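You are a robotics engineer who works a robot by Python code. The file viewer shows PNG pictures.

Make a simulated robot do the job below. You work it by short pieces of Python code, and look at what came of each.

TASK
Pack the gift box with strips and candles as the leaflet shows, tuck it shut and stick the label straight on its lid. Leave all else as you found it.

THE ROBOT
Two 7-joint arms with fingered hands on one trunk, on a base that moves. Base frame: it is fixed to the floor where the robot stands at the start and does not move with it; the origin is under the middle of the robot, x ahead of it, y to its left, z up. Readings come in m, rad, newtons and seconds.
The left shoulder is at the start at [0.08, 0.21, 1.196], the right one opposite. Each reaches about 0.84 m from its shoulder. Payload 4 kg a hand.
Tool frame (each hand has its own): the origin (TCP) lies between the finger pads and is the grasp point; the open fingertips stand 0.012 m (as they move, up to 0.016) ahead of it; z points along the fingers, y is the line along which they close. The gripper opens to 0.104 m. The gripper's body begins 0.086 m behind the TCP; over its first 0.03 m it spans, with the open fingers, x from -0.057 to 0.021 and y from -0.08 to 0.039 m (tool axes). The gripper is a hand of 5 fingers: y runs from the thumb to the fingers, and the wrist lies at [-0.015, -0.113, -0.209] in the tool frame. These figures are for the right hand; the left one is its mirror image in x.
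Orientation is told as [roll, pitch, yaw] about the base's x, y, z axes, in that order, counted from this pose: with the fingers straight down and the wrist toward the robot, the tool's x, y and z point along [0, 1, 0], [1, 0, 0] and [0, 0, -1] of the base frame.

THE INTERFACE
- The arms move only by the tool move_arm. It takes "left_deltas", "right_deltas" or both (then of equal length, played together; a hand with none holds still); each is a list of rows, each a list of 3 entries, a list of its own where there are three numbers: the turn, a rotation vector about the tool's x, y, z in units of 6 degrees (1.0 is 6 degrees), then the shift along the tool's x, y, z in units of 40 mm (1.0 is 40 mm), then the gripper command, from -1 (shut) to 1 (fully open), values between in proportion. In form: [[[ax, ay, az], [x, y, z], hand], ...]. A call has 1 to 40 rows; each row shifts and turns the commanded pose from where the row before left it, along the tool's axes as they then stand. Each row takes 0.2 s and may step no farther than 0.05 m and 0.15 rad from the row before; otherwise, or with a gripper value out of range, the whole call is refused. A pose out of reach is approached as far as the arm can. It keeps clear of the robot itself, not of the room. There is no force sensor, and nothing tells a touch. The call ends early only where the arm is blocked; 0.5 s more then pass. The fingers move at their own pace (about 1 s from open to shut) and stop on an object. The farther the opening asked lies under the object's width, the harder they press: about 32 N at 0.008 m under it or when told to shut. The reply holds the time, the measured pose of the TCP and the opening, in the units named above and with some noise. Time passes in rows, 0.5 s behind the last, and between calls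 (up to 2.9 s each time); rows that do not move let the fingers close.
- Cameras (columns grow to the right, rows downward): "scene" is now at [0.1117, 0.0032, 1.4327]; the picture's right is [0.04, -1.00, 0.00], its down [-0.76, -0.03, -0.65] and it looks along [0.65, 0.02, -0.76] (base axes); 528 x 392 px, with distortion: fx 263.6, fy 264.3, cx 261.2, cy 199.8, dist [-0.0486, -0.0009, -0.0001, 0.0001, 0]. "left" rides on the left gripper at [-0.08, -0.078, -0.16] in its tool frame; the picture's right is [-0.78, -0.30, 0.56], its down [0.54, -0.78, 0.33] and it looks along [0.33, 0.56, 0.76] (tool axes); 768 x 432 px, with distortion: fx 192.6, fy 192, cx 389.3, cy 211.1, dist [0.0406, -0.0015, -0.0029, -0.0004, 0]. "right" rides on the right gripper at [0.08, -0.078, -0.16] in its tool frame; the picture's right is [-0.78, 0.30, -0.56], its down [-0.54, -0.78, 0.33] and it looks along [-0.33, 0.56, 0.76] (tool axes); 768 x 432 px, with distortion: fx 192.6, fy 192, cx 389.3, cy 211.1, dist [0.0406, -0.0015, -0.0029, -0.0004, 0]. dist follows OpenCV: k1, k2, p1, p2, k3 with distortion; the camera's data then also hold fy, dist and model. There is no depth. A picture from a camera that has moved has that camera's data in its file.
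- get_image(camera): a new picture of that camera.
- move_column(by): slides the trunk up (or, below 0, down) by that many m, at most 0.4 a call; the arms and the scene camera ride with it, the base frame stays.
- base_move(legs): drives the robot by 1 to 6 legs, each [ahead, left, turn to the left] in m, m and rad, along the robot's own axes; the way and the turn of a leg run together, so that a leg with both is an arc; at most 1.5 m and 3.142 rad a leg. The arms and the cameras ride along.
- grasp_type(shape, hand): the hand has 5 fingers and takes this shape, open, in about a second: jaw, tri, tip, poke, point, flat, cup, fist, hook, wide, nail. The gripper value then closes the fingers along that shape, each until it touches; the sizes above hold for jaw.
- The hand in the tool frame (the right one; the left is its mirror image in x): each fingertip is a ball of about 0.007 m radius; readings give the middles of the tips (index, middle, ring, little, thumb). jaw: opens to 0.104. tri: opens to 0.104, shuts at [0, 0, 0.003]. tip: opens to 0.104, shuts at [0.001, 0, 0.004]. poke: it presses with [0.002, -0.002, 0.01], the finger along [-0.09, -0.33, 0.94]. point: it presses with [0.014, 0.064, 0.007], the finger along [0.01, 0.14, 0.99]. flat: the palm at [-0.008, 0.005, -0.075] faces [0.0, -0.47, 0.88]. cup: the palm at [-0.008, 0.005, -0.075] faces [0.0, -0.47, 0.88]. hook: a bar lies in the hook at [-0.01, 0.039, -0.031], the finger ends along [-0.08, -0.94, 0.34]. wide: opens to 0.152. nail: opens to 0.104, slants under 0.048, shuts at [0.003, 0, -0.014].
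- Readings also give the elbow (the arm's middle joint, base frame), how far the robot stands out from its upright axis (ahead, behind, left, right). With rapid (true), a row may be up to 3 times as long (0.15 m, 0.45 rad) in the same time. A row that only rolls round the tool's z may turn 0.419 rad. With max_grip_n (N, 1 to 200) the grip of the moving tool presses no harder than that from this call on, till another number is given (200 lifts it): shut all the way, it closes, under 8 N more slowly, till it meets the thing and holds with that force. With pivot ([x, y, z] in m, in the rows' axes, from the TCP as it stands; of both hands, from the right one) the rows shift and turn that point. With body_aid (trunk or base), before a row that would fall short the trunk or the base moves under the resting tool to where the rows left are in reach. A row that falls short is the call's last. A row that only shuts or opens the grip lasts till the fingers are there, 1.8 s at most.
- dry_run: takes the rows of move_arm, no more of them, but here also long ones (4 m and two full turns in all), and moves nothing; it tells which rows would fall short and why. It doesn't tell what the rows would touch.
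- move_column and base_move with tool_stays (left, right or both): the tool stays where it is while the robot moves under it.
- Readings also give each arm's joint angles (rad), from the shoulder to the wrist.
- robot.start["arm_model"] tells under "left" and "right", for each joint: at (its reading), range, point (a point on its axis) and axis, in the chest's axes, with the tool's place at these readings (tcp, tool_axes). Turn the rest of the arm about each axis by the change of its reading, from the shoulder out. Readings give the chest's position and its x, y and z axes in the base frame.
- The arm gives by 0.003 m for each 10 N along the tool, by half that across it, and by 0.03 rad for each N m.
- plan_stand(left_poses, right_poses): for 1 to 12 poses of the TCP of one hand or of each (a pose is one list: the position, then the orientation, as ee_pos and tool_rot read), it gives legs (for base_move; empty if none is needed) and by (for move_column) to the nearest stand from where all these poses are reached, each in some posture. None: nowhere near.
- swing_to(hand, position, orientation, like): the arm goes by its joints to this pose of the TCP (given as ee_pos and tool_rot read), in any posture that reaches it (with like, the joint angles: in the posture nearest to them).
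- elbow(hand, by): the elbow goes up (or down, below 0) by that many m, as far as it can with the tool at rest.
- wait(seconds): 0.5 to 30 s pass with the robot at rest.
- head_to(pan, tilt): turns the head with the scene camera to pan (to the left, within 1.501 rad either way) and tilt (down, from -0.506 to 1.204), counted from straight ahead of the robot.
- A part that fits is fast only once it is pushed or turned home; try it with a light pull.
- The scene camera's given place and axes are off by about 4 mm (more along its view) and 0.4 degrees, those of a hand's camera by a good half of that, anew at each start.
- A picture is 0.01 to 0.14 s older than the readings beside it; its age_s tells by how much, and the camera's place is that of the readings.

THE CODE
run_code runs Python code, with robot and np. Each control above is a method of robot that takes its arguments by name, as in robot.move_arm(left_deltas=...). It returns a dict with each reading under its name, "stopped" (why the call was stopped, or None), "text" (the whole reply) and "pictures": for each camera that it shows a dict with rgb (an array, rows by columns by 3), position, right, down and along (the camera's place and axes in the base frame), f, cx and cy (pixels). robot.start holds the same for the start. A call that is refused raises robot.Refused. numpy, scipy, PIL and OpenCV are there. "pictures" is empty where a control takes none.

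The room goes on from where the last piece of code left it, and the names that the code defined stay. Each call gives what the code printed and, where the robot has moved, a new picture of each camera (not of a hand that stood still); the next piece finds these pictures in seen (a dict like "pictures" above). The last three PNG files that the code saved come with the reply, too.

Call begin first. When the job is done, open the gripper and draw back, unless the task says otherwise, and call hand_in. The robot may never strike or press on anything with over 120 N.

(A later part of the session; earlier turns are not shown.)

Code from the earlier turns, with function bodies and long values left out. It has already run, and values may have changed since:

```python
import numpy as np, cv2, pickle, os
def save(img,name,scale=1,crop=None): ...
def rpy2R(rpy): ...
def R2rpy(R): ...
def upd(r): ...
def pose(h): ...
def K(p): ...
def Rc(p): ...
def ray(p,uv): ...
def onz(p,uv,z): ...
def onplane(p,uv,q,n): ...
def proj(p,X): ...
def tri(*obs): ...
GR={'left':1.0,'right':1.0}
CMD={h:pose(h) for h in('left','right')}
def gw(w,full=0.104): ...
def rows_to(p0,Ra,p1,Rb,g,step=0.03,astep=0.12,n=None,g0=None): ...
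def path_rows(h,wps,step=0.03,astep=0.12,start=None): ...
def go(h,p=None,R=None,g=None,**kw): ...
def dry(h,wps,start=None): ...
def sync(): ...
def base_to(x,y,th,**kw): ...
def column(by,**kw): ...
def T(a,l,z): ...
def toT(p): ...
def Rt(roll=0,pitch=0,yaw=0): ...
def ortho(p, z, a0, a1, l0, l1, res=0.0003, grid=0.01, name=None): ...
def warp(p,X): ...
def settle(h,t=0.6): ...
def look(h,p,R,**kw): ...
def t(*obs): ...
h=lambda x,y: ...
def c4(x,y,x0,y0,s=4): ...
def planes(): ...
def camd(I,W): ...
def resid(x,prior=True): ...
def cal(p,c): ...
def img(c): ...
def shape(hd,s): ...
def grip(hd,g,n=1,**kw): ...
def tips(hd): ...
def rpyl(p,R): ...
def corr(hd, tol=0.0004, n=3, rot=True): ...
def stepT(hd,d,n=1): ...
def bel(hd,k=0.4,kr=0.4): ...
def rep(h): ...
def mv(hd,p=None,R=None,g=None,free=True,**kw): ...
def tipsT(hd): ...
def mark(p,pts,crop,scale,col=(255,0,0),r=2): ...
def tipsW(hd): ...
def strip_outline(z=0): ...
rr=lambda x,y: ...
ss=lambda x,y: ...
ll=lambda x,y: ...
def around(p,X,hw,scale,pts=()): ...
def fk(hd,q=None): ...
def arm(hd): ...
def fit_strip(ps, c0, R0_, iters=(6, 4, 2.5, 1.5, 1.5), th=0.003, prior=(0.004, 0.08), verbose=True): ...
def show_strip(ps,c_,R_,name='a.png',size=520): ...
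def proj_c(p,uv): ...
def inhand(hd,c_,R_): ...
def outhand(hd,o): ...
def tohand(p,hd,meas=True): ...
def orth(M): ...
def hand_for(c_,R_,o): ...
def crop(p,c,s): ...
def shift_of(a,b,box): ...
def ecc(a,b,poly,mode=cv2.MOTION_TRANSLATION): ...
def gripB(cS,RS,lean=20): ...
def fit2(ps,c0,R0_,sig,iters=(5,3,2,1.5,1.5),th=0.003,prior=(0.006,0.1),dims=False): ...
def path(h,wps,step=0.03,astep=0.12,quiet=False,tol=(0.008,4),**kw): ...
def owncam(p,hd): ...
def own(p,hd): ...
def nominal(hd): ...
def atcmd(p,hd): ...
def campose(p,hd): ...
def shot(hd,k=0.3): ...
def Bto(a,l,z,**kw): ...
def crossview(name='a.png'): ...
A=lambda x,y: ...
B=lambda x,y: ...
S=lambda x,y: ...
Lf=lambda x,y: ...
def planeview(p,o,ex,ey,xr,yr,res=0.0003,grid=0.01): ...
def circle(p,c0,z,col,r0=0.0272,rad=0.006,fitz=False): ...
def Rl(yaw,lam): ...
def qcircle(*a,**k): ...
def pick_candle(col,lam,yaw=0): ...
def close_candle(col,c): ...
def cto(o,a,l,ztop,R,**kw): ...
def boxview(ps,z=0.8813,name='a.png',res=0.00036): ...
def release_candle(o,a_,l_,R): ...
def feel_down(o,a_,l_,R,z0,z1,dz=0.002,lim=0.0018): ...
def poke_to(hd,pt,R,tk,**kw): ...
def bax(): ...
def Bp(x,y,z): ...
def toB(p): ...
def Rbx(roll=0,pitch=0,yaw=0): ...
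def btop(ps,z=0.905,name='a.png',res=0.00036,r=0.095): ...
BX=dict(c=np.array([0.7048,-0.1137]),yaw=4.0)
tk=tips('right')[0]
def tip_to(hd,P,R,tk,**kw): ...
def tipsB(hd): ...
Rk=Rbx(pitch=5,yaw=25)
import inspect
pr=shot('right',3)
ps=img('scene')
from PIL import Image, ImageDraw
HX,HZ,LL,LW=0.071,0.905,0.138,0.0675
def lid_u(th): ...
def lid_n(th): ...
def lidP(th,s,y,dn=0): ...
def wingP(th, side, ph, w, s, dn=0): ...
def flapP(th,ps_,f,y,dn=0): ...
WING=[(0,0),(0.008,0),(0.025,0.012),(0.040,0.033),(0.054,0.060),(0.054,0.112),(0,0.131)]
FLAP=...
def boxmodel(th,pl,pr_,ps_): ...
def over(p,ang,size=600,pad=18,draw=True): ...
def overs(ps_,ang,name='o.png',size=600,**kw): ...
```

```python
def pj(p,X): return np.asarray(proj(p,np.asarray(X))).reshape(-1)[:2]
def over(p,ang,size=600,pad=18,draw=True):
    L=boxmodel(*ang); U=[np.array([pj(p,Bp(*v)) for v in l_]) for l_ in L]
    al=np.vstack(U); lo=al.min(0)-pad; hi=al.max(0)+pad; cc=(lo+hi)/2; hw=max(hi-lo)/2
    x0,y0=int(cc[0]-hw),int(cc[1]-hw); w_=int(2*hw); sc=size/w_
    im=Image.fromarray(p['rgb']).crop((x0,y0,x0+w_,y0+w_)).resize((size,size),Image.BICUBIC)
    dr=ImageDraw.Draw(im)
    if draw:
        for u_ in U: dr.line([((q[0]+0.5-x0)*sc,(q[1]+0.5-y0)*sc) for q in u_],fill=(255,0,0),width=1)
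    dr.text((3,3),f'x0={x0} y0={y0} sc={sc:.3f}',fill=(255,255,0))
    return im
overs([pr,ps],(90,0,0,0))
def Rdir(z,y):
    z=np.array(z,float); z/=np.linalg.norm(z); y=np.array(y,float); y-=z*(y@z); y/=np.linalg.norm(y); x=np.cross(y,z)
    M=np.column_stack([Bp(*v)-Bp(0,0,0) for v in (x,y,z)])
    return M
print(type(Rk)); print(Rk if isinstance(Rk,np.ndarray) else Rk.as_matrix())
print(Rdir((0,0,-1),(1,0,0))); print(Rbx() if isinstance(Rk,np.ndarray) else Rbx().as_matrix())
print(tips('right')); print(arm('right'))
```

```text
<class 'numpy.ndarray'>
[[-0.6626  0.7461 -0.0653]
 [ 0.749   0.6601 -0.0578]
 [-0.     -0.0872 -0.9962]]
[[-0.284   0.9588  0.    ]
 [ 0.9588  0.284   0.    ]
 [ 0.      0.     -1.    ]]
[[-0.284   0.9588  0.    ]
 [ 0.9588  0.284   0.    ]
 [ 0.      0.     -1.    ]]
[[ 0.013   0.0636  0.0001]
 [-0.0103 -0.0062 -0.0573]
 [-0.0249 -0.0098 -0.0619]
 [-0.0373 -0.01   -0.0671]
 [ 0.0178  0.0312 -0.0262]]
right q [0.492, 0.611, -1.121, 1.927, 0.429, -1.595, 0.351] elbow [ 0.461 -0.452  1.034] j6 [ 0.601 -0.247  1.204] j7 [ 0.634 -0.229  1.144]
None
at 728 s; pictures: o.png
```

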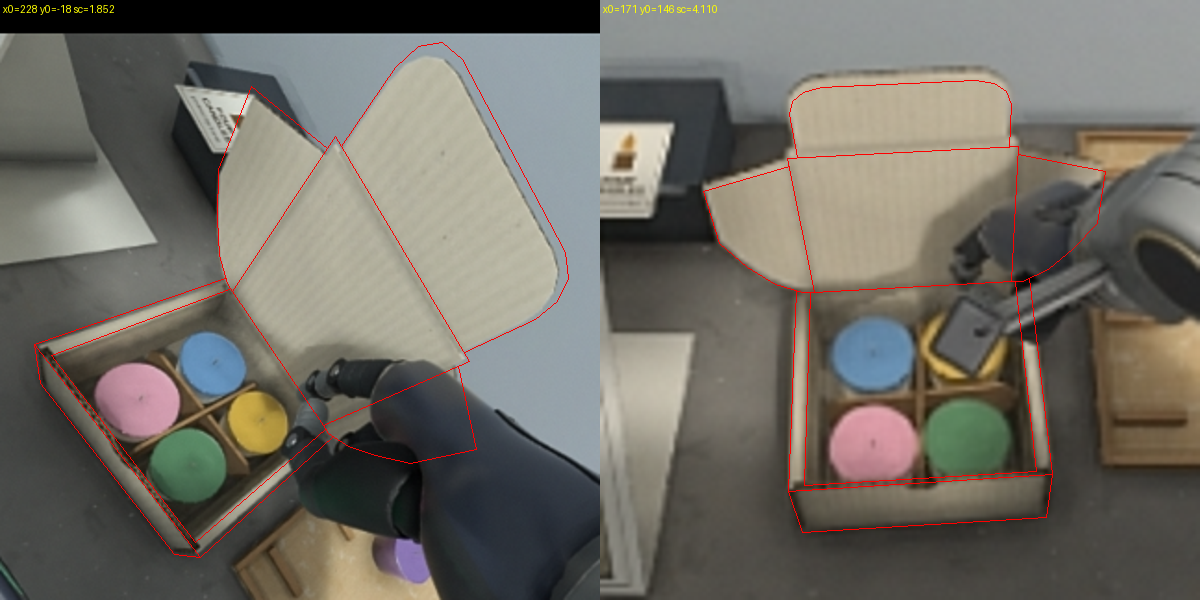

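```python
tk=np.array([0.0135,0.0637,0.0002])
def tcp_for(P,R,tk): return np.asarray(P)-R@np.asarray(tk)
print(CMD['right'] if isinstance(CMD,dict) else CMD)
for zdir,ydir in [((-0.2,0.55,-0.8),(0,1,0)),((-0.1,0.4,-0.9),(0.3,1,0)),((-0.05,0.35,-0.93),(0.5,1,0)),((0.0,0.45,-0.9),(0.7,1,0))]:
    R_=Rdir(zdir,ydir)
    wps=[(tcp_for(Bp(0.02,-0.16,1.05),R_,tk),R_,-1),(tcp_for(Bp(0.09,-0.16,1.0),R_,tk),R_,-1),(tcp_for(Bp(0.09,-0.113,0.965),R_,tk),R_,-1),(tcp_for(Bp(0.03,-0.05,0.965),R_,tk),R_,-1)]
    print(zdir,ydir); 
    try: print(dry('right',wps))
    except Exception as e: print('E',e)
```

```text
(array([ 0.7028, -0.0345,  0.9796]), array([[-0.6556,  0.7527, -0.0596],
       [ 0.755 ,  0.6527, -0.0622],
       [-0.0079, -0.0858, -0.9963]]))
(-0.2, 0.55, -0.8) (0, 1, 0)
15 right hand would fall short: row 11 (row 11: joint 4 at its end (1 is at the shoulder); short by 0.017 m and 0.0 rad; another posture of the arm reaches the last pose; with body_aid the robot looks for a place from which the rows are in reach)
right fingertips at the last pose, as now bent (base frame): [[0.756, 0.0, 0.971], [0.807, -0.078, 0.973], [0.823, -0.079, 0.971], [0.836, -0.078, 0.972], [0.766, -0.04, 0.976]]
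{'stopped': None, 'text': 'right hand would fall short: row 11 (row 11: joint 4 at its end (1 is at the shoulder); short by 0.017 m and 0.0 rad; another posture of the arm reaches the last pose; with body_aid the robot looks for a place from which the rows are in reach)\nright fingertips at the last pose, as now bent (base frame): [[0.756, 0.0, 0.971], [0.807, -0.078, 0.973], [0.823, -0.079, 0.971], [0.836, -0.078, 0.972], [0.766, -0.04, 0.976]]', 'right hand would fall short': 'row 11 (row 11: joint 4 at its end (1 is at the shoulder); short by 0.017 m and 0.0 rad; another posture of the arm reaches the last pose; with body_aid the robot looks for a place from which the rows are in reach)', 'right fingertips at the last pose, as now bent (base frame)': [[0.756, 0.0, 0.971], [0.807, -0.078, 0.973], [0.823, -0.079, 0.971], [0.836, -0.078, 0.972], [0.766, -0.04, 0.976]], 'pictures': {}}
(-0.1, 0.4, -0.9) (0.3, 1, 0)
13 every row is in reach
right fingertips at the last pose, as now bent (base frame): [[0.757, 0.0, 0.971], [0.787, -0.085, 0.992], [0.803, -0.09, 0.992], [0.815, -0.092, 0.994], [0.756, -0.039, 0.985]]
{'stopped': None, 'text': 'every row is in reach\nright fingertips at the last pose, as now bent (base frame): [[0.757, 0.0, 0.971], [0.787, -0.085, 0.992], [0.803, -0.09, 0.992], [0.815, -0.092, 0.994], [0.756, -0.039, 0.985]]', 'every row is in reach': '', 'right fingertips at the last pose, as now bent (base frame)': [[0.757, 0.0, 0.971], [0.787, -0.085, 0.992], [0.803, -0.09, 0.992], [0.815, -0.092, 0.994], [0.756, -0.039, 0.985]], 'pictures': {}}
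(-0.05, 0.35, -0.93) (0.5, 1, 0)
12 every row is in reach
right fingertips at the last pose, as now bent (base frame): [[0.757, 0.0, 0.971], [0.773, -0.087, 0.999], [0.788, -0.094, 0.999], [0.8, -0.098, 1.001], [0.75, -0.038, 0.988]]
{'stopped': None, 'text': 'every row is in reach\nright fingertips at the last pose, as now bent (base frame): [[0.757, 0.0, 0.971], [0.773, -0.087, 0.999], [0.788, -0.094, 0.999], [0.8, -0.098, 1.001], [0.75, -0.038, 0.988]]', 'every row is in reach': '', 'right fingertips at the last pose, as now bent (base frame)': [[0.757, 0.0, 0.971], [0.773, -0.087, 0.999], [0.788, -0.094, 0.999], [0.8, -0.098, 1.001], [0.75, -0.038, 0.988]], 'pictures': {}}
(0.0, 0.45, -0.9) (0.7, 1, 0)
11 every row is in reach
right fingertips at the last pose, as now bent (base frame): [[0.756, 0.001, 0.971], [0.759, -0.091, 0.99], [0.773, -0.1, 0.989], [0.784, -0.106, 0.99], [0.744, -0.037, 0.985]]
{'stopped': None, 'text': 'every row is in reach\nright fingertips at the last pose, as now bent (base frame): [[0.756, 0.001, 0.971], [0.759, -0.091, 0.99], [0.773, -0.1, 0.989], [0.784, -0.106, 0.99], [0.744, -0.037, 0.985]]', 'every row is in reach': '', 'right fingertips at the last pose, as now bent (base frame)': [[0.756, 0.001, 0.971], [0.759, -0.091, 0.99], [0.773, -0.1, 0.989], [0.784, -0.106, 0.99], [0.744, -0.037, 0.985]], 'pictures': {}}
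at 728 s; pictures: scene
```

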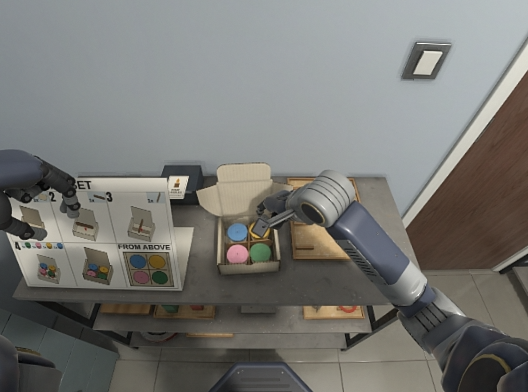

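```python
RW=Rdir((-0.1,0.4,-0.9),(0.3,1,0))
tip_to('right',Bp(-0.005,-0.17,1.02),Rk,tk,step=0.025)
tip_to('right',Bp(0.0,-0.175,1.02),RW,tk,step=0.025)
tip_to('right',Bp(0.097,-0.17,0.99),RW,tk,step=0.025)
tip_to('right',Bp(0.092,-0.1125,0.968),RW,tk,step=0.012)
pr=shot('right'); ps=img('scene')
overs([pr,ps],(90,0,0,-8))
print(tipsB('right')); arm('right')
```

```text
right T [ 0.6655 -0.3292  1.0309] err mm [ 2.8 -3.   5.1] rot err [0.6 0.1 0.4] w 0.0002 t 730.0
right T [ 0.7124 -0.3491  0.9982] err mm [ 0.7 -1.   3.3] rot err [0.4 0.4 0.5] w 0.0002 t 732.5
right T [ 0.8094 -0.3366  0.9641] err mm [ 1.3 -0.2 -0.8] rot err [-0.2  0.3  0.1] w 0.0002 t 734.5
right T [ 0.7996 -0.2792  0.944 ] err mm [0.5 0.2 1.1] rot err [-0.2  0.3  0.1] w 0.0002 t 736.9
[[ 0.0929 -0.1126  0.9689]
 [ 0.0966 -0.203   0.9916]
 [ 0.1095 -0.212   0.9911]
 [ 0.1215 -0.2178  0.9929]
 [ 0.0801 -0.1501  0.9827]]
right q [0.525, 0.867, -0.749, 0.841, 1.571, -1.491, -1.267] elbow [ 0.506 -0.479  1.08 ] j6 [ 0.806 -0.466  1.093] j7 [ 0.811 -0.406  1.056]
at 737 s; pictures: scene, right, o.png
```

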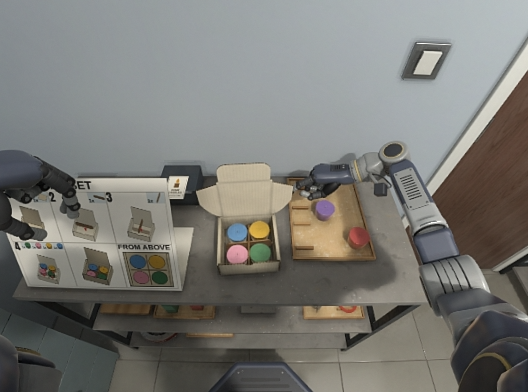

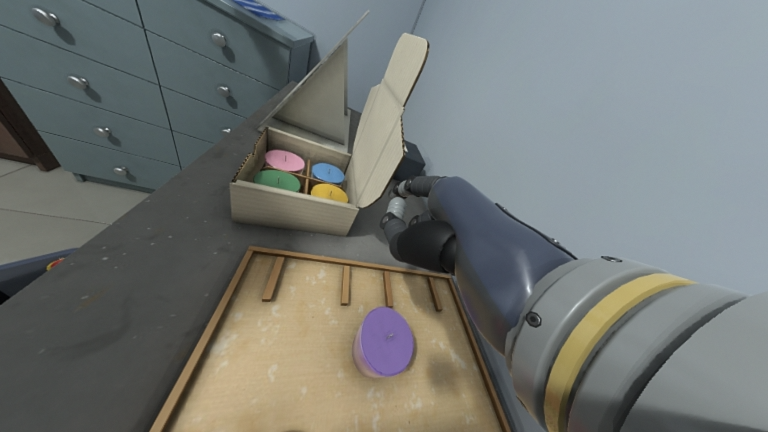

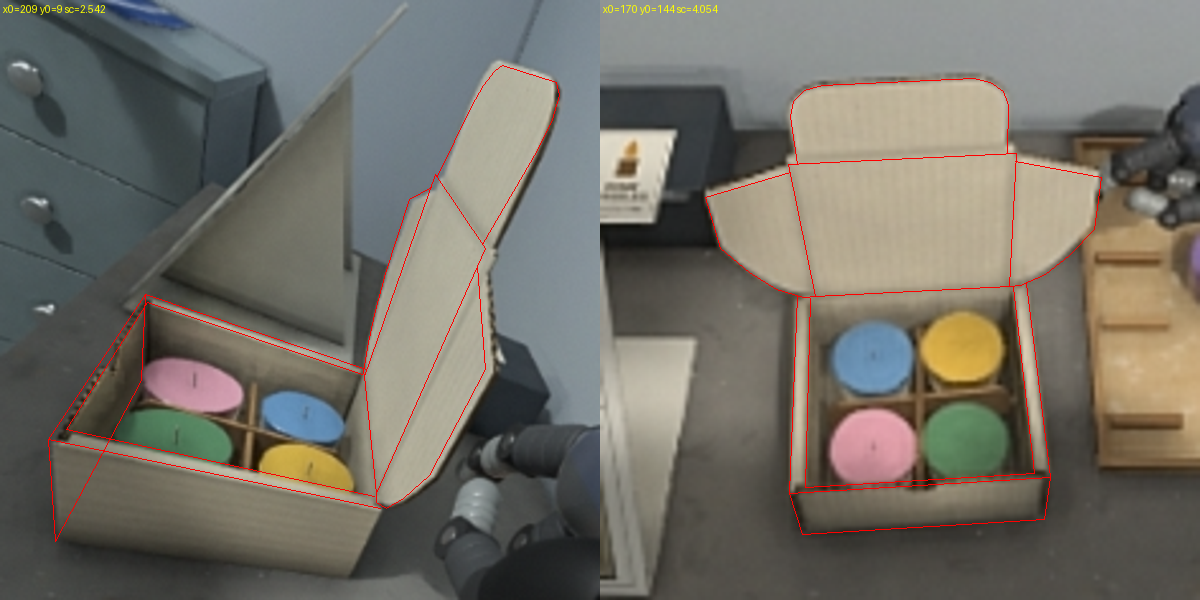

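```python
def tippath(hd,PR,tk,step=0.008,**kw):
    wps=[(tcp_for(P,R,tk),R,None,step) for P,R in PR]
    return path(hd,wps,**kw)
print(GR)
tippath('right',[(Bp(*wingP(90,-1,ph,0.044,0.063,-0.0085)),RW) for ph in (-8,0,8,16,25)],tk,step=0.004)
pr=shot('right'); ps=img('scene')
overs([pr,ps],(90,0,25,-8))
```

```text
{'left': -0.423076923076923, 'right': 1.0}
right T [ 0.7679 -0.2815  0.9435] err mm [ 0.7 -1.4  0.6] rot err [-0.1 -0.3 -0.2] w 0.0961 t 739.4
at 739 s; pictures: scene, right, o.png
```

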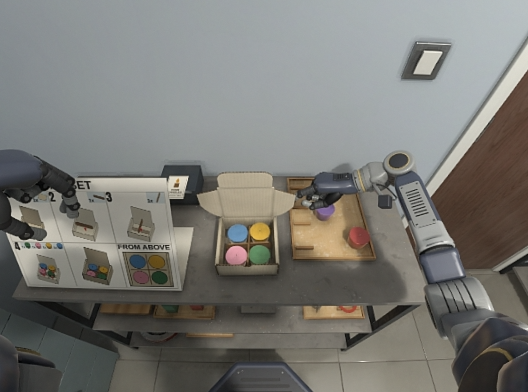

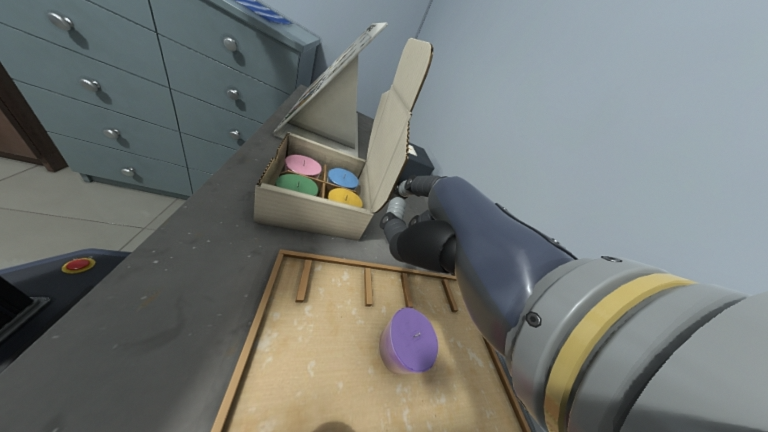

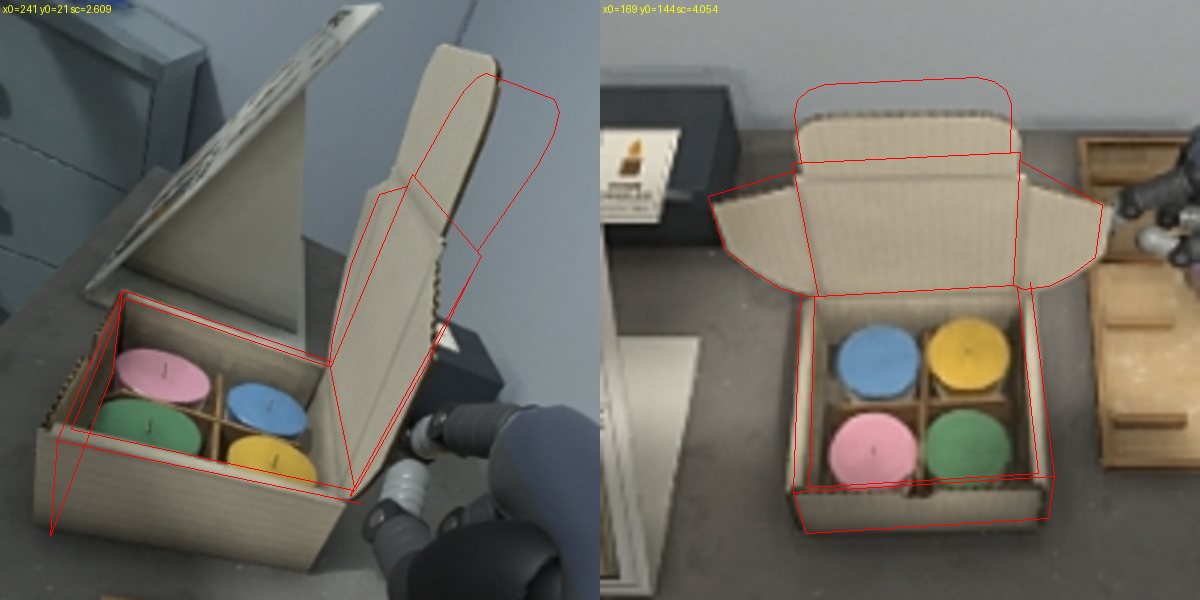

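```python
print(tips('right'))
P1=pr; S1=ps
tippath('right',[(Bp(0.085,-0.112,0.968),RW),(Bp(0.095,-0.14,0.975),RW)],tk,step=0.008)
pr=shot('right'); ps=img('scene')
overs([pr,ps],(90,0,0,-8))
overs([pr,ps],(90,0,0,-8),name='o2.png',draw=False)
```

```text
[[ 0.0134  0.0621 -0.0002]
 [-0.0103 -0.0062 -0.0573]
 [-0.0249 -0.0098 -0.0619]
 [-0.0373 -0.01   -0.0671]
 [ 0.0178  0.0312 -0.0262]]
right T [ 0.8044 -0.307   0.9505] err mm [ 0.4 -0.4  0.6] rot err [-0.1 -0.2  0.1] w 0.0961 t 741.7
at 742 s; pictures: scene, right, o.png, o2.png
```

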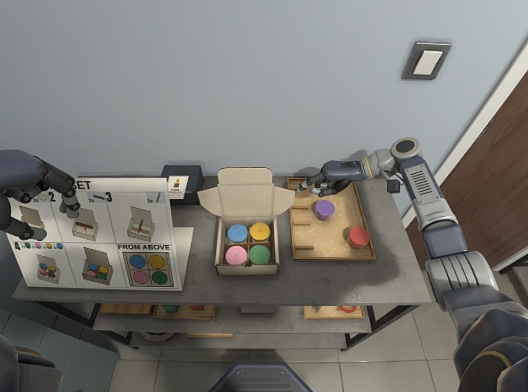

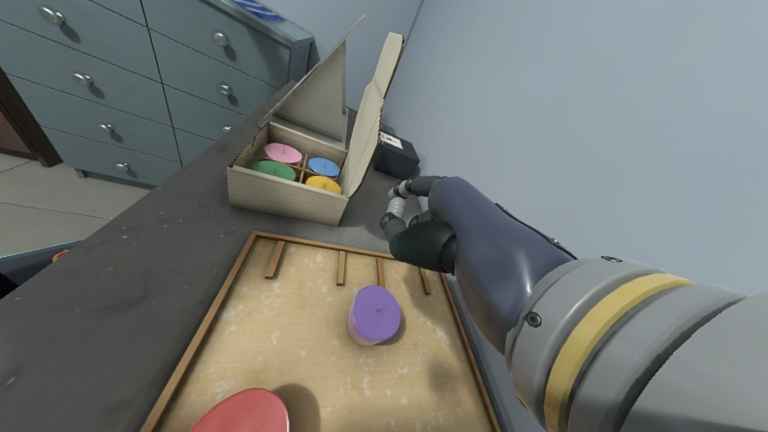

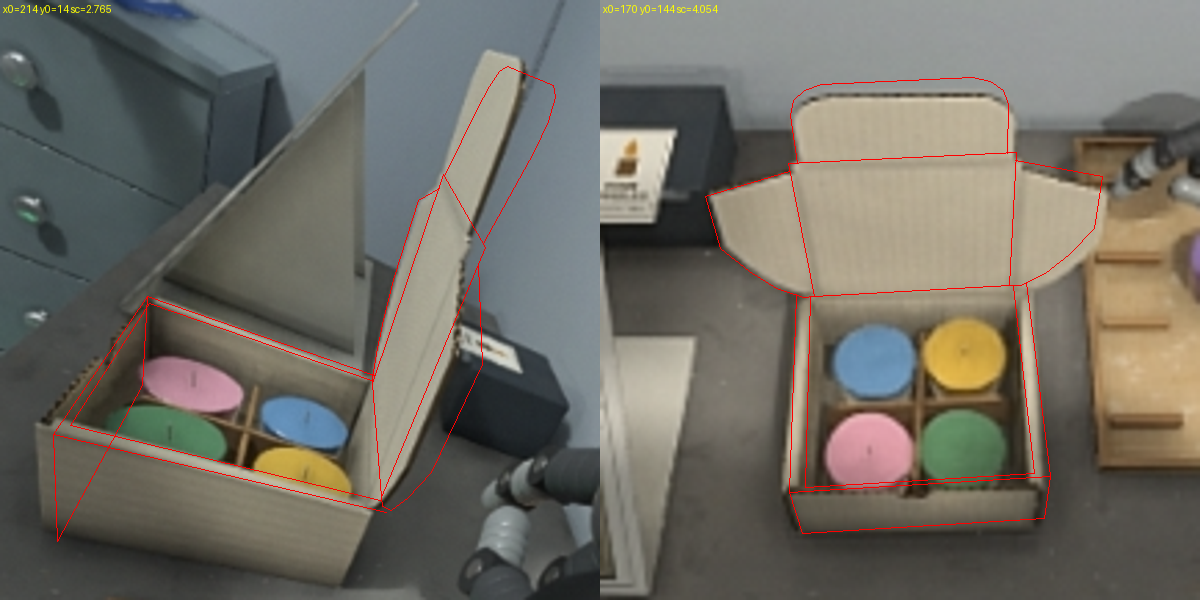

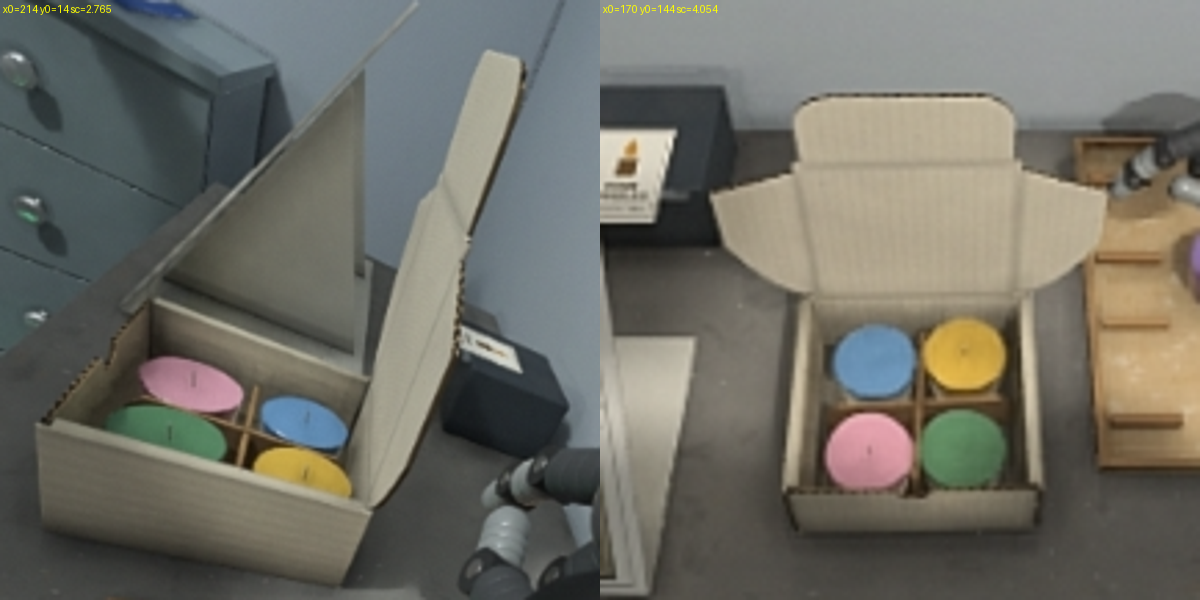

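```python
from scipy.optimize import least_squares
def named(th,pl,pr_,ps_):
    D={'lidL':lidP(th,LL,LW),'lidR':lidP(th,LL,-LW),'wLt':wingP(th,1,pl,0.054,0.112),'wRt':wingP(th,-1,pr_,0.054,0.112),
       'wLb':wingP(th,1,pl,0.054,0.060),'wRb':wingP(th,-1,pr_,0.054,0.060),'fM':flapP(th,ps_,0.056,0),'fR':flapP(th,ps_,0.0502,-0.0562),'fL':flapP(th,ps_,0.0502,0.0562),
       'FLt':(-0.073,0.080,HZ),'FRt':(-0.073,-0.080,HZ),'FLb':(-0.073,0.080,0.84),'FRb':(-0.073,-0.080,0.84),
       'BLt':(0.073,0.080,HZ),'BRt':(0.073,-0.080,HZ),'BLb':(0.073,0.080,0.84),'BRb':(0.073,-0.080,0.84)}
    return D
ANG=[90,0,0,0]
def fitbox(obs,ang0=None,apply=True,wa=0.01):
    # obs: list of (pic,(x0,y0,sc,offx),{name:(u,v)})
    global ANG
    ang0=list(ANG if ang0 is None else ang0); c0=list(BX['c']); y0_=BX['yaw']
    def res(v):
        BX['c']=[v[0]/1000,v[1]/1000]; BX['yaw']=v[2]; D=named(*v[3:]); r=[]
        for p,(x0,y0,sc,ox),pts in obs:
            for k_,(u_,v_) in pts.items():
                r+=list(pj(p,Bp(*D[k_]))-np.array([(u_-ox)/sc+x0-0.5,v_/sc+y0-0.5]))
        r+=list(wa*(np.array(v[3:])-ang0))+[0.01*(v[0]-c0[0]*1000),0.01*(v[1]-c0[1]*1000),0.01*(v[2]-y0_)]
        return np.array(r)
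    so=least_squares(res,[c0[0]*1000,c0[1]*1000,y0_]+ang0,loss='soft_l1'); r=res(so.x)
    print('fit',so.x.round(1),'rms px',np.sqrt(np.mean(r[:-7]**2)).round(2))
    if apply: ANG=list(so.x[3:])
    else: BX['c']=c0; BX['yaw']=y0_
    return so.x
fitbox([(ps,(170,144,4.054,600),dict(lidL=(793,166),lidR=(1021,163),wLt=(712,195),wRt=(1107,196),wLb=(724,245),wRb=(1098,245),FLt=(783,490),FRt=(1043,488),FLb=(797,531),FRb=(1035,531),fM=(905,95))),
        (pr,(214,14,2.765,0),dict(FRt=(37,424),FRb=(42,525),BRb=(343,585),BRt=(370,511),lidR=(472,238),wRt=(462,262),wRb=(456,356),lidL=(443,176),wLt=(421,202),fR=(525,72)))])
overs([pr,ps],ANG)
overs([P1,S1],(83,0,15,2),name='o2.png')
```

```text
fit [ 701.4 -111.8    1.    89.7    0.8   -1.3   -0.2] rms px 8.67
at 742 s; pictures: o.png, o2.png
```

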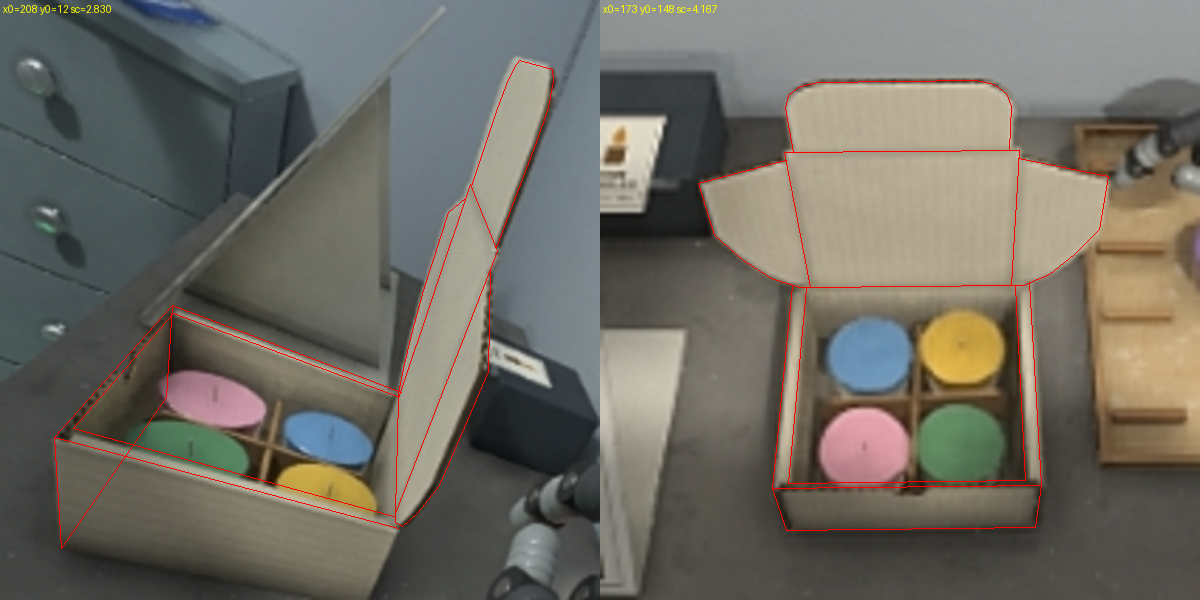

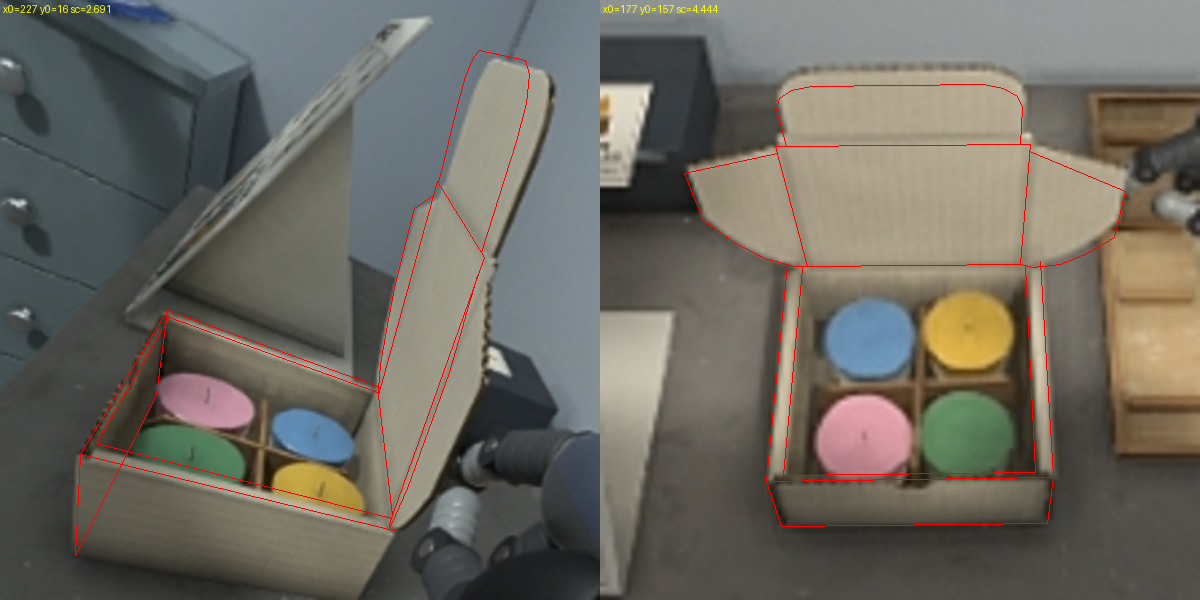

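```python
def dry2(hd,wps):
    import io,contextlib
    f=io.StringIO()
    with contextlib.redirect_stdout(f): r=dry(hd,wps)
    print(r['text'].split('\n')[0])
arm('left')
for R_ in (Rbx(),Rbx(pitch=-10),Rl(BX['yaw'],15)):
    dry2('left',[(T(0.62,-0.02,1.20),R_,0),(Bp(0.071,-0.02,1.15),R_,0),(Bp(0.071,-0.02,1.06),R_,0)])
print(Rbx(pitch=-10)[:,2], Rl(0,15)[:,2])
```

```text
left q [1.67, 1.445, -0.74, 2.168, 1.948, -1.665, 0.061] elbow [0.279 0.355 1.232] j6 [0.455 0.21  1.429] j7 [0.491 0.189 1.373]
every row is in reach
every row is in reach
every row is in reach
[ 0.1689  0.0405 -0.9848] [ 0.056  -0.2527 -0.9659]
at 742 s; pictures: scene
```

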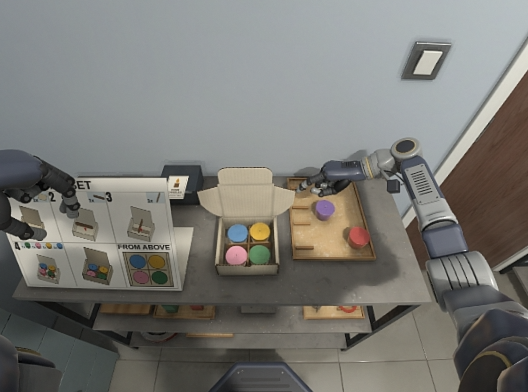

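```python
shape('left','jaw')
grip('left',gw(0.05))
path('left',[(T(0.62,-0.02,1.21),Rbx(),gw(0.05),0.035),(Bp(0.071,-0.015,1.135),Rbx(),gw(0.05),0.03)])
settle('left')
pl=shot('left'); ps=img('scene'); pr=shot('right')
overs([pl,pr,ps],ANG,size=500)
print(tipsB('left')); arm('left')
```

```text
left T [ 0.7731 -0.1262  1.1349] err mm [ 0.5 -0.6 -0.1] rot err [ 0.1  0.1 -0.2] w 0.0499 t 748.3
[[ 0.1033 -0.0216  1.1311]
 [ 0.1032 -0.005   1.1307]
 [ 0.1037  0.0122  1.135 ]
 [ 0.1068  0.026   1.1465]
 [ 0.0387 -0.0161  1.132 ]]
left q [0.34, 1.672, -1.435, 1.642, 1.054, -1.529, 1.3] elbow [0.6   0.179 1.31 ] j6 [ 0.656 -0.114  1.346] j7 [ 0.698 -0.113  1.29 ]
at 749 s; pictures: scene, left, o.png
```

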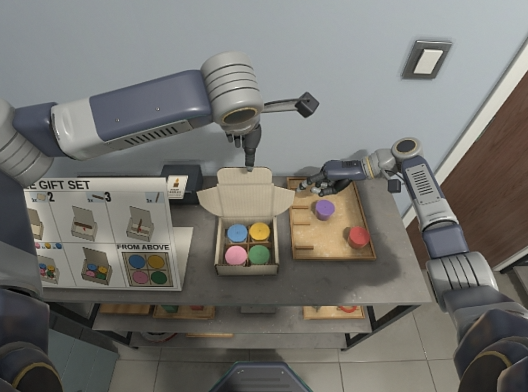

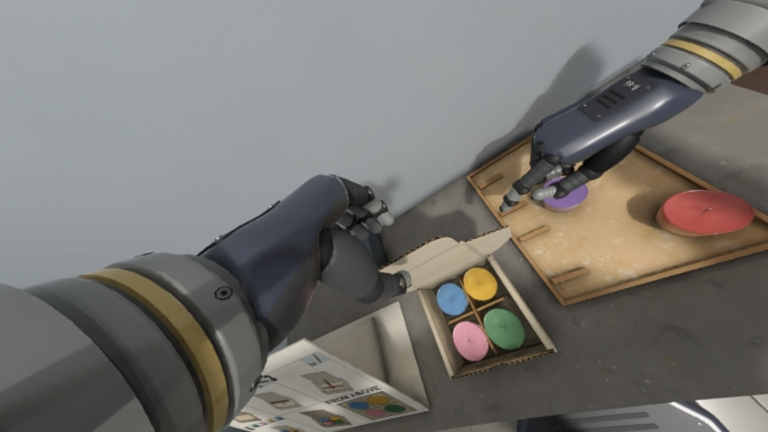

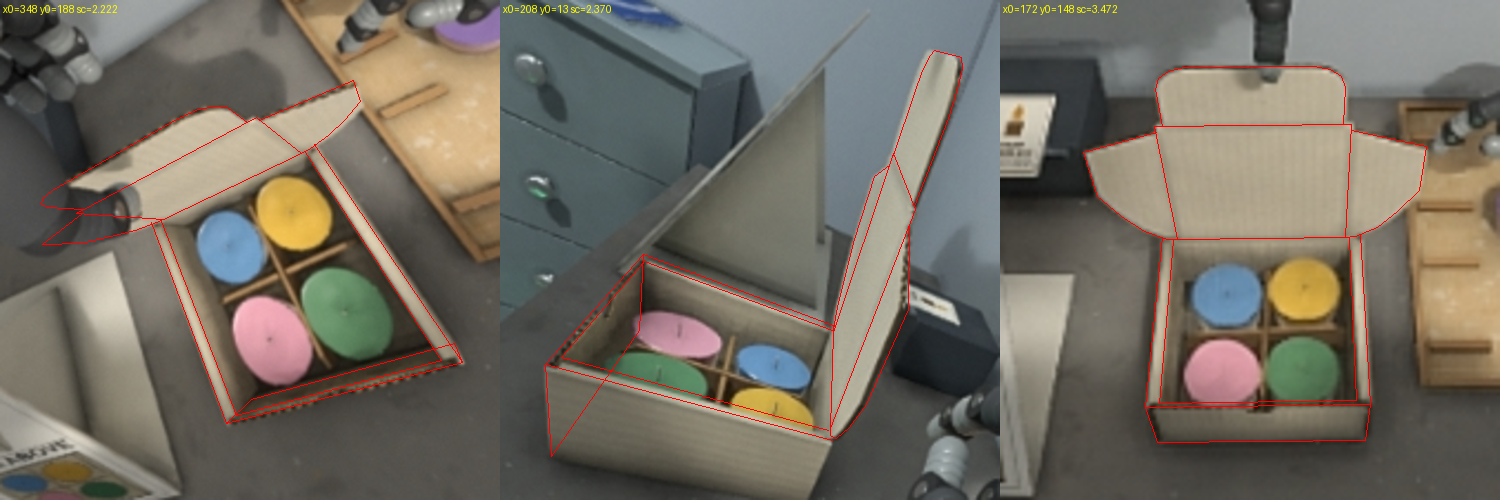

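```python
path('left',[(Bp(0.0715,-0.015,1.060),Rbx(),gw(0.05),0.015)])
grip('left',gw(0.02),1)
grip('left',-1,2,max_grip_n=16)
settle('left')
pl=shot('left'); ps=img('scene'); pr=shot('right')
overs([pl,pr,ps],ANG,size=500)
print(tipsB('left')); rep('left')
```

```text
left T [ 0.7731 -0.1245  1.0593] err mm [-0.1  1.1 -0.7] rot err [ 0.1  0.1 -0.2] w 0.0499 t 750.3
[[ 0.0751 -0.0201  1.0567]
 [ 0.0756 -0.0032  1.0561]
 [ 0.0744  0.0129  1.0599]
 [ 0.0741  0.0274  1.0719]
 [ 0.0622 -0.0143  1.0584]]
left T [ 0.7719 -0.1248  1.0598] err mm [-0.7  0.7 -0.2] rot err [ 0.1 -0.1 -0.4] w 0.0011 t 754.4
at 754 s; pictures: scene, left, o.png
```

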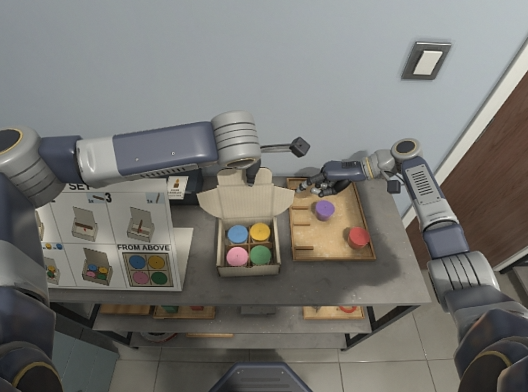

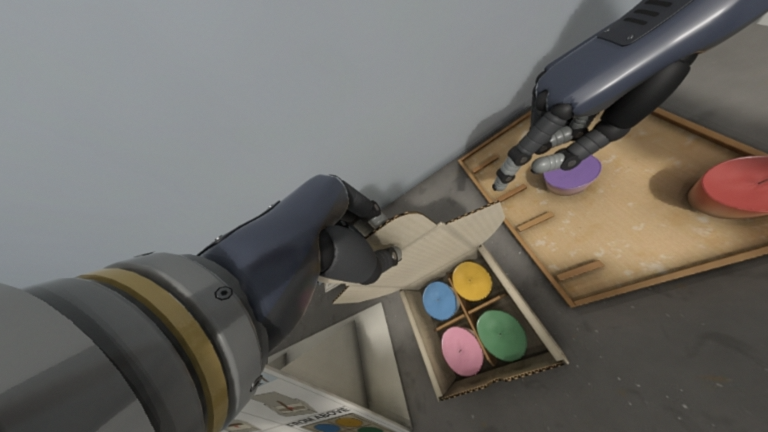

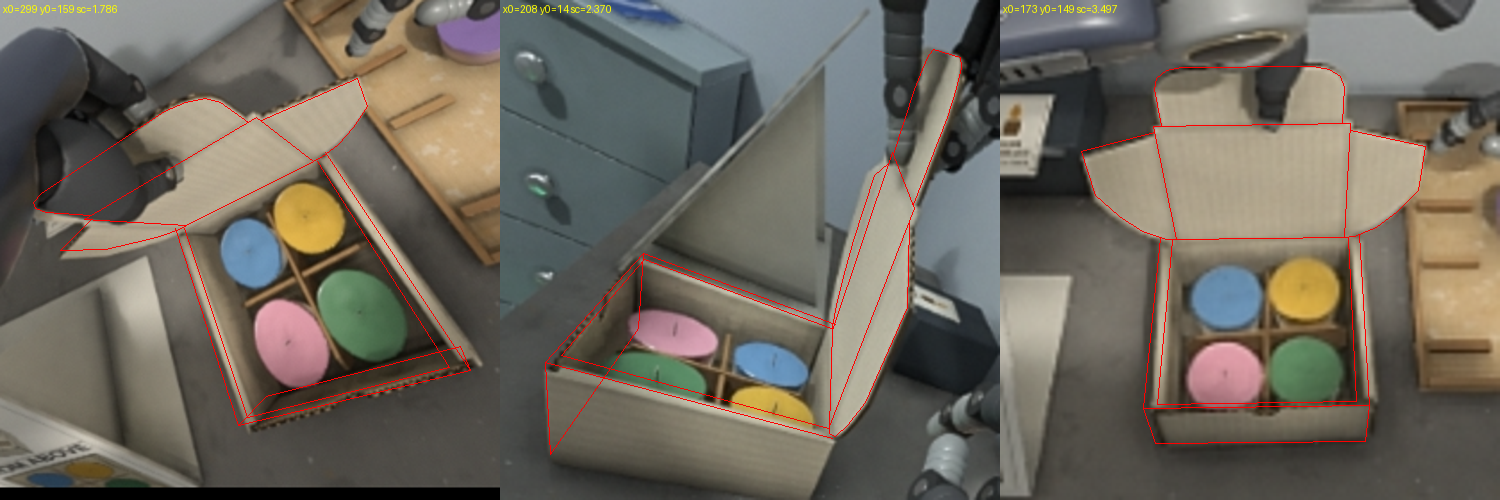

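```python
import cv2
from scipy.ndimage import map_coordinates
from scipy.optimize import minimize
def projN(p,X):
    return np.asarray(proj(p,np.asarray(X))).reshape(-1,2)
def BpN(X):
    o=Bp(0,0,0); M=np.column_stack([Bp(1,0,0)-o,Bp(0,1,0)-o,Bp(0,0,1)-o]); return o+np.asarray(X)@M.T
def segs(ang,parts):
    th,a1,a2,a3=ang; S_=[]
    if 'box' in parts:
        S_+=[((0.070,0.080,HZ),(-0.073,0.080,HZ)),((0.070,-0.080,HZ),(-0.073,-0.080,HZ)),((-0.073,0.078,0.8405),(-0.073,-0.078,0.8405)),((-0.0715,0.08,HZ),(-0.0715,0.015,HZ)),((-0.0715,-0.08,HZ),(-0.0715,-0.015,HZ)),((0.070,-0.080,0.8405),(-0.073,-0.080,0.8405)),((-0.073,-0.08,HZ),(-0.073,-0.08,0.841)),((-0.073,0.08,HZ),(-0.073,0.08,0.841))]
    for nm,sd,a_ in (('L',1,a1),('R',-1,a2)):
        if nm in parts:
            W_=[wingP(th,sd,a_,w,s) for w,s in WING[1:]]; S_+=list(zip(W_[:-1],W_[1:]))
    if 'F' in parts:
        W_=[flapP(th,a3,f,y) for f,y in FLAP]; S_+=list(zip(W_[:-1],W_[1:]))
    return np.array(S_,float)
def autofit(pics,free=(0,1,2,3,4,5,6),parts=('box','L','R','F'),ang0=None,apply=True,sigs=(2.0,1.0),st=(2,2,1.5,2,5,5,5)):
    global ANG
    v0=np.array([BX['c'][0]*1000,BX['c'][1]*1000,BX['yaw']]+list(ANG if ang0 is None else ang0),float); keep=(list(BX['c']),BX['yaw']); free=list(free)
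    S0=segs(v0[3:],parts); ns=np.maximum(2,(np.linalg.norm(S0[:,1]-S0[:,0],axis=1)/0.005).astype(int))
    idx=np.concatenate([[i]*n for i,n in enumerate(ns)]); fr=np.concatenate([(np.arange(n)+0.5)/n for n in ns])[:,None]
    v=v0.copy()
    for sg in sigs:
        G=[]
        for p in pics:
            I=p['rgb'].astype(np.float32); g_=I.mean(2)+2.0*(I[...,0]-I[...,2]); g_=cv2.GaussianBlur(g_,(0,0),sg)
            G.append((cv2.Sobel(g_,cv2.CV_32F,1,0)/8*sg,cv2.Sobel(g_,cv2.CV_32F,0,1)/8*sg))
        def cost(z):
            w_=v.copy(); w_[free]=z; BX['c']=[w_[0]/1000,w_[1]/1000]; BX['yaw']=w_[2]
            S_=segs(w_[3:],parts); X=S_[idx,0]*(1-fr)+S_[idx,1]*fr; D=S_[idx,1]-S_[idx,0]; D/=np.linalg.norm(D,axis=1)[:,None]
            X1=BpN(X); X2=BpN(X+0.001*D); sc=0
            for p,(gx,gy) in zip(pics,G):
                u=projN(p,X1); d_=projN(p,X2)-u; d_/=np.linalg.norm(d_,axis=1)[:,None]+1e-9
                a_=map_coordinates(gx,[u[:,1],u[:,0]],order=1)*-d_[:,1]+map_coordinates(gy,[u[:,1],u[:,0]],order=1)*d_[:,0]
                sc+=np.sqrt(np.abs(a_)+1).mean()
            return -sc
        z0=v[free]; sim=np.vstack([z0]+[z0+np.eye(len(free))[i]*st[free[i]]*sg/2 for i in range(len(free))])
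        so=minimize(cost,z0,method='Nelder-Mead',options=dict(initial_simplex=sim,xatol=0.05,fatol=1e-3,maxfev=500)); v[free]=so.x
    print('autofit',v.round(1),'score',round(-so.fun,2))
    if apply: BX['c']=[v[0]/1000,v[1]/1000]; BX['yaw']=v[2]; ANG=list(v[3:])
    else: BX['c'],BX['yaw']=keep
    return v
autofit([pl,pr,ps])
th=ANG[0]
tippath('right',[(Bp(*wingP(th,-1,-14,0.042,0.066,-0.0085)),RW)],tk,step=0.01,quiet=True)
tippath('right',[(Bp(*wingP(th,-1,ph,0.042,0.066,-0.0085)),RW) for ph in (0,10,20,30,45)],tk,step=0.004)
pl=shot('left'); ps=img('scene'); pr=shot('right')
autofit([pl,pr,ps],ang0=[ANG[0],ANG[1],45,ANG[3]])
overs([pl,pr,ps],ANG,size=500); print(tipsB('left')); print(tipsB('right')[0])
```

```text
autofit [ 701.3 -115.2    3.2   89.7    1.9    3.1    0.8] score 13.29
right T [ 0.7489 -0.2749  0.9459] err mm [0.3 0.5 0.1] rot err [-0.1  0.  -0.3] w 0.0961 t 759.2
autofit [ 678.7 -113.     1.2   97.6    0.3   21.5    1.7] score 13.03
[[ 0.0964 -0.0197  1.0566]
 [ 0.0969 -0.0033  1.0557]
 [ 0.0979  0.0131  1.0605]
 [ 0.099   0.0278  1.072 ]
 [ 0.0841 -0.0137  1.058 ]]
[ 0.0735 -0.1055  0.9705]
at 759 s; pictures: scene, right, o.png
```

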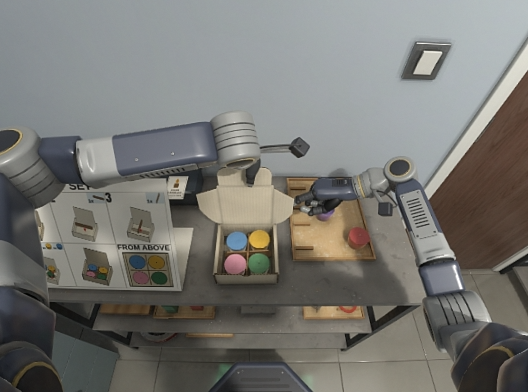

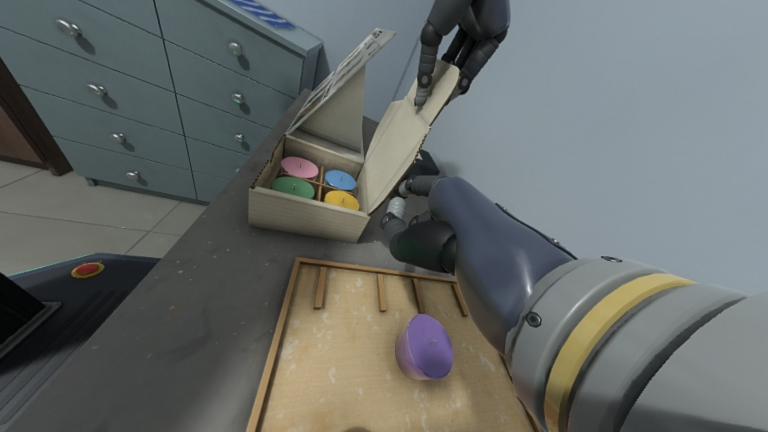

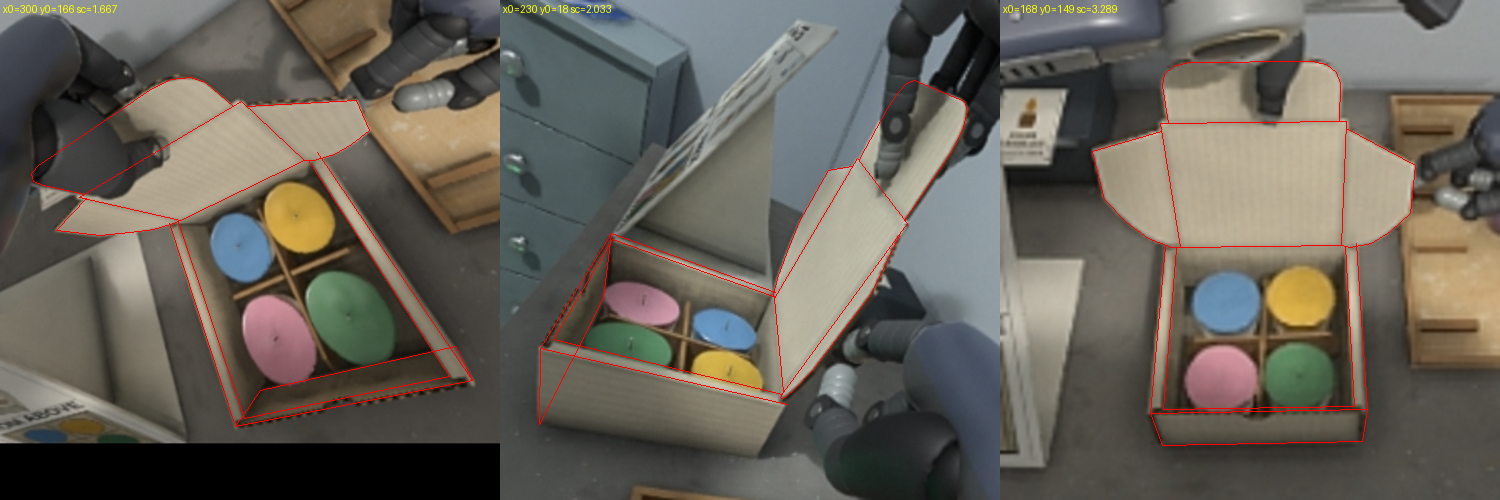

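```python
tippath('right',[(Bp(*wingP(ANG[0],-1,-8,0.044,0.07,-0.0085)),RW),(Bp(0.105,-0.125,1.0),RW)],tk,step=0.008)
pl=shot('left'); ps=img('scene'); pr=shot('right')
autofit([pl,pr,ps],ang0=[ANG[0],ANG[1],5,ANG[3]])
pL,RL=CMD['left']; q=toB(pL); print('left tcp box',q)
rad=np.hypot(q[0]-HX,q[2]-HZ); al=np.degrees(np.arctan2(q[2]-HZ,-(q[0]-HX))); print(rad,al)
dal=al-ANG[0]; YAWL=BX['yaw']
from scipy.spatial.transform import Rotation as Ro
def rotB(axis,deg): 
    ax=Bp(*axis)-Bp(0,0,0); return Ro.from_rotvec(ax/np.linalg.norm(ax)*np.radians(deg)).as_matrix()
RL0=RL.copy()
wps=[]
for k_,th_ in enumerate(np.linspace(ANG[0],85,5)[1:]):
    f_=(k_+1)/4
    wps.append((Bp(*lidP(th_+dal,rad-0.002*f_,q[1])),rotB((0,1,0),-5*f_)@RL0,-1,0.005))
path('left',wps)
settle('left')
pl=shot('left'); ps=img('scene'); pr=shot('right')
autofit([pl,pr,ps],ang0=[85,ANG[1],ANG[2],ANG[3]])
overs([pl,pr,ps],ANG,size=500); print(tipsB('left')); rep('left')
```

```text
right T [ 0.7808 -0.2953  0.9742] err mm [-0.3  0.3 -0.7] rot err [-0.1 -0.2  0. ] w 0.0 t 761.3
autofit [ 686.9 -118.5    5.1   95.4    2.6    4.4    3. ] score 12.94
left tcp box [ 0.0841 -0.0146  1.0596]
0.15519406887248866 94.8479429930809
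left T [ 0.7457 -0.128   1.0587] err mm [1.5 0.  1.2] rot err [ 0.1 -0.4  0. ] w 0.0001 t 763.4
autofit [ 685.9 -119.     5.4   85.     2.7    3.5    0.7] score 11.9
[[ 0.0648 -0.0209  1.0554]
 [ 0.0637 -0.0029  1.0555]
 [ 0.0647  0.0118  1.0592]
 [ 0.062   0.0282  1.0717]
 [ 0.0517 -0.013   1.0559]]
left T [ 0.7458 -0.128   1.0587] err mm [1.4 0.1 0.8] rot err [ 0.1 -0.4  0. ] w 0.0001 t 764.0
at 764 s; pictures: scene, right, left, o.png
```

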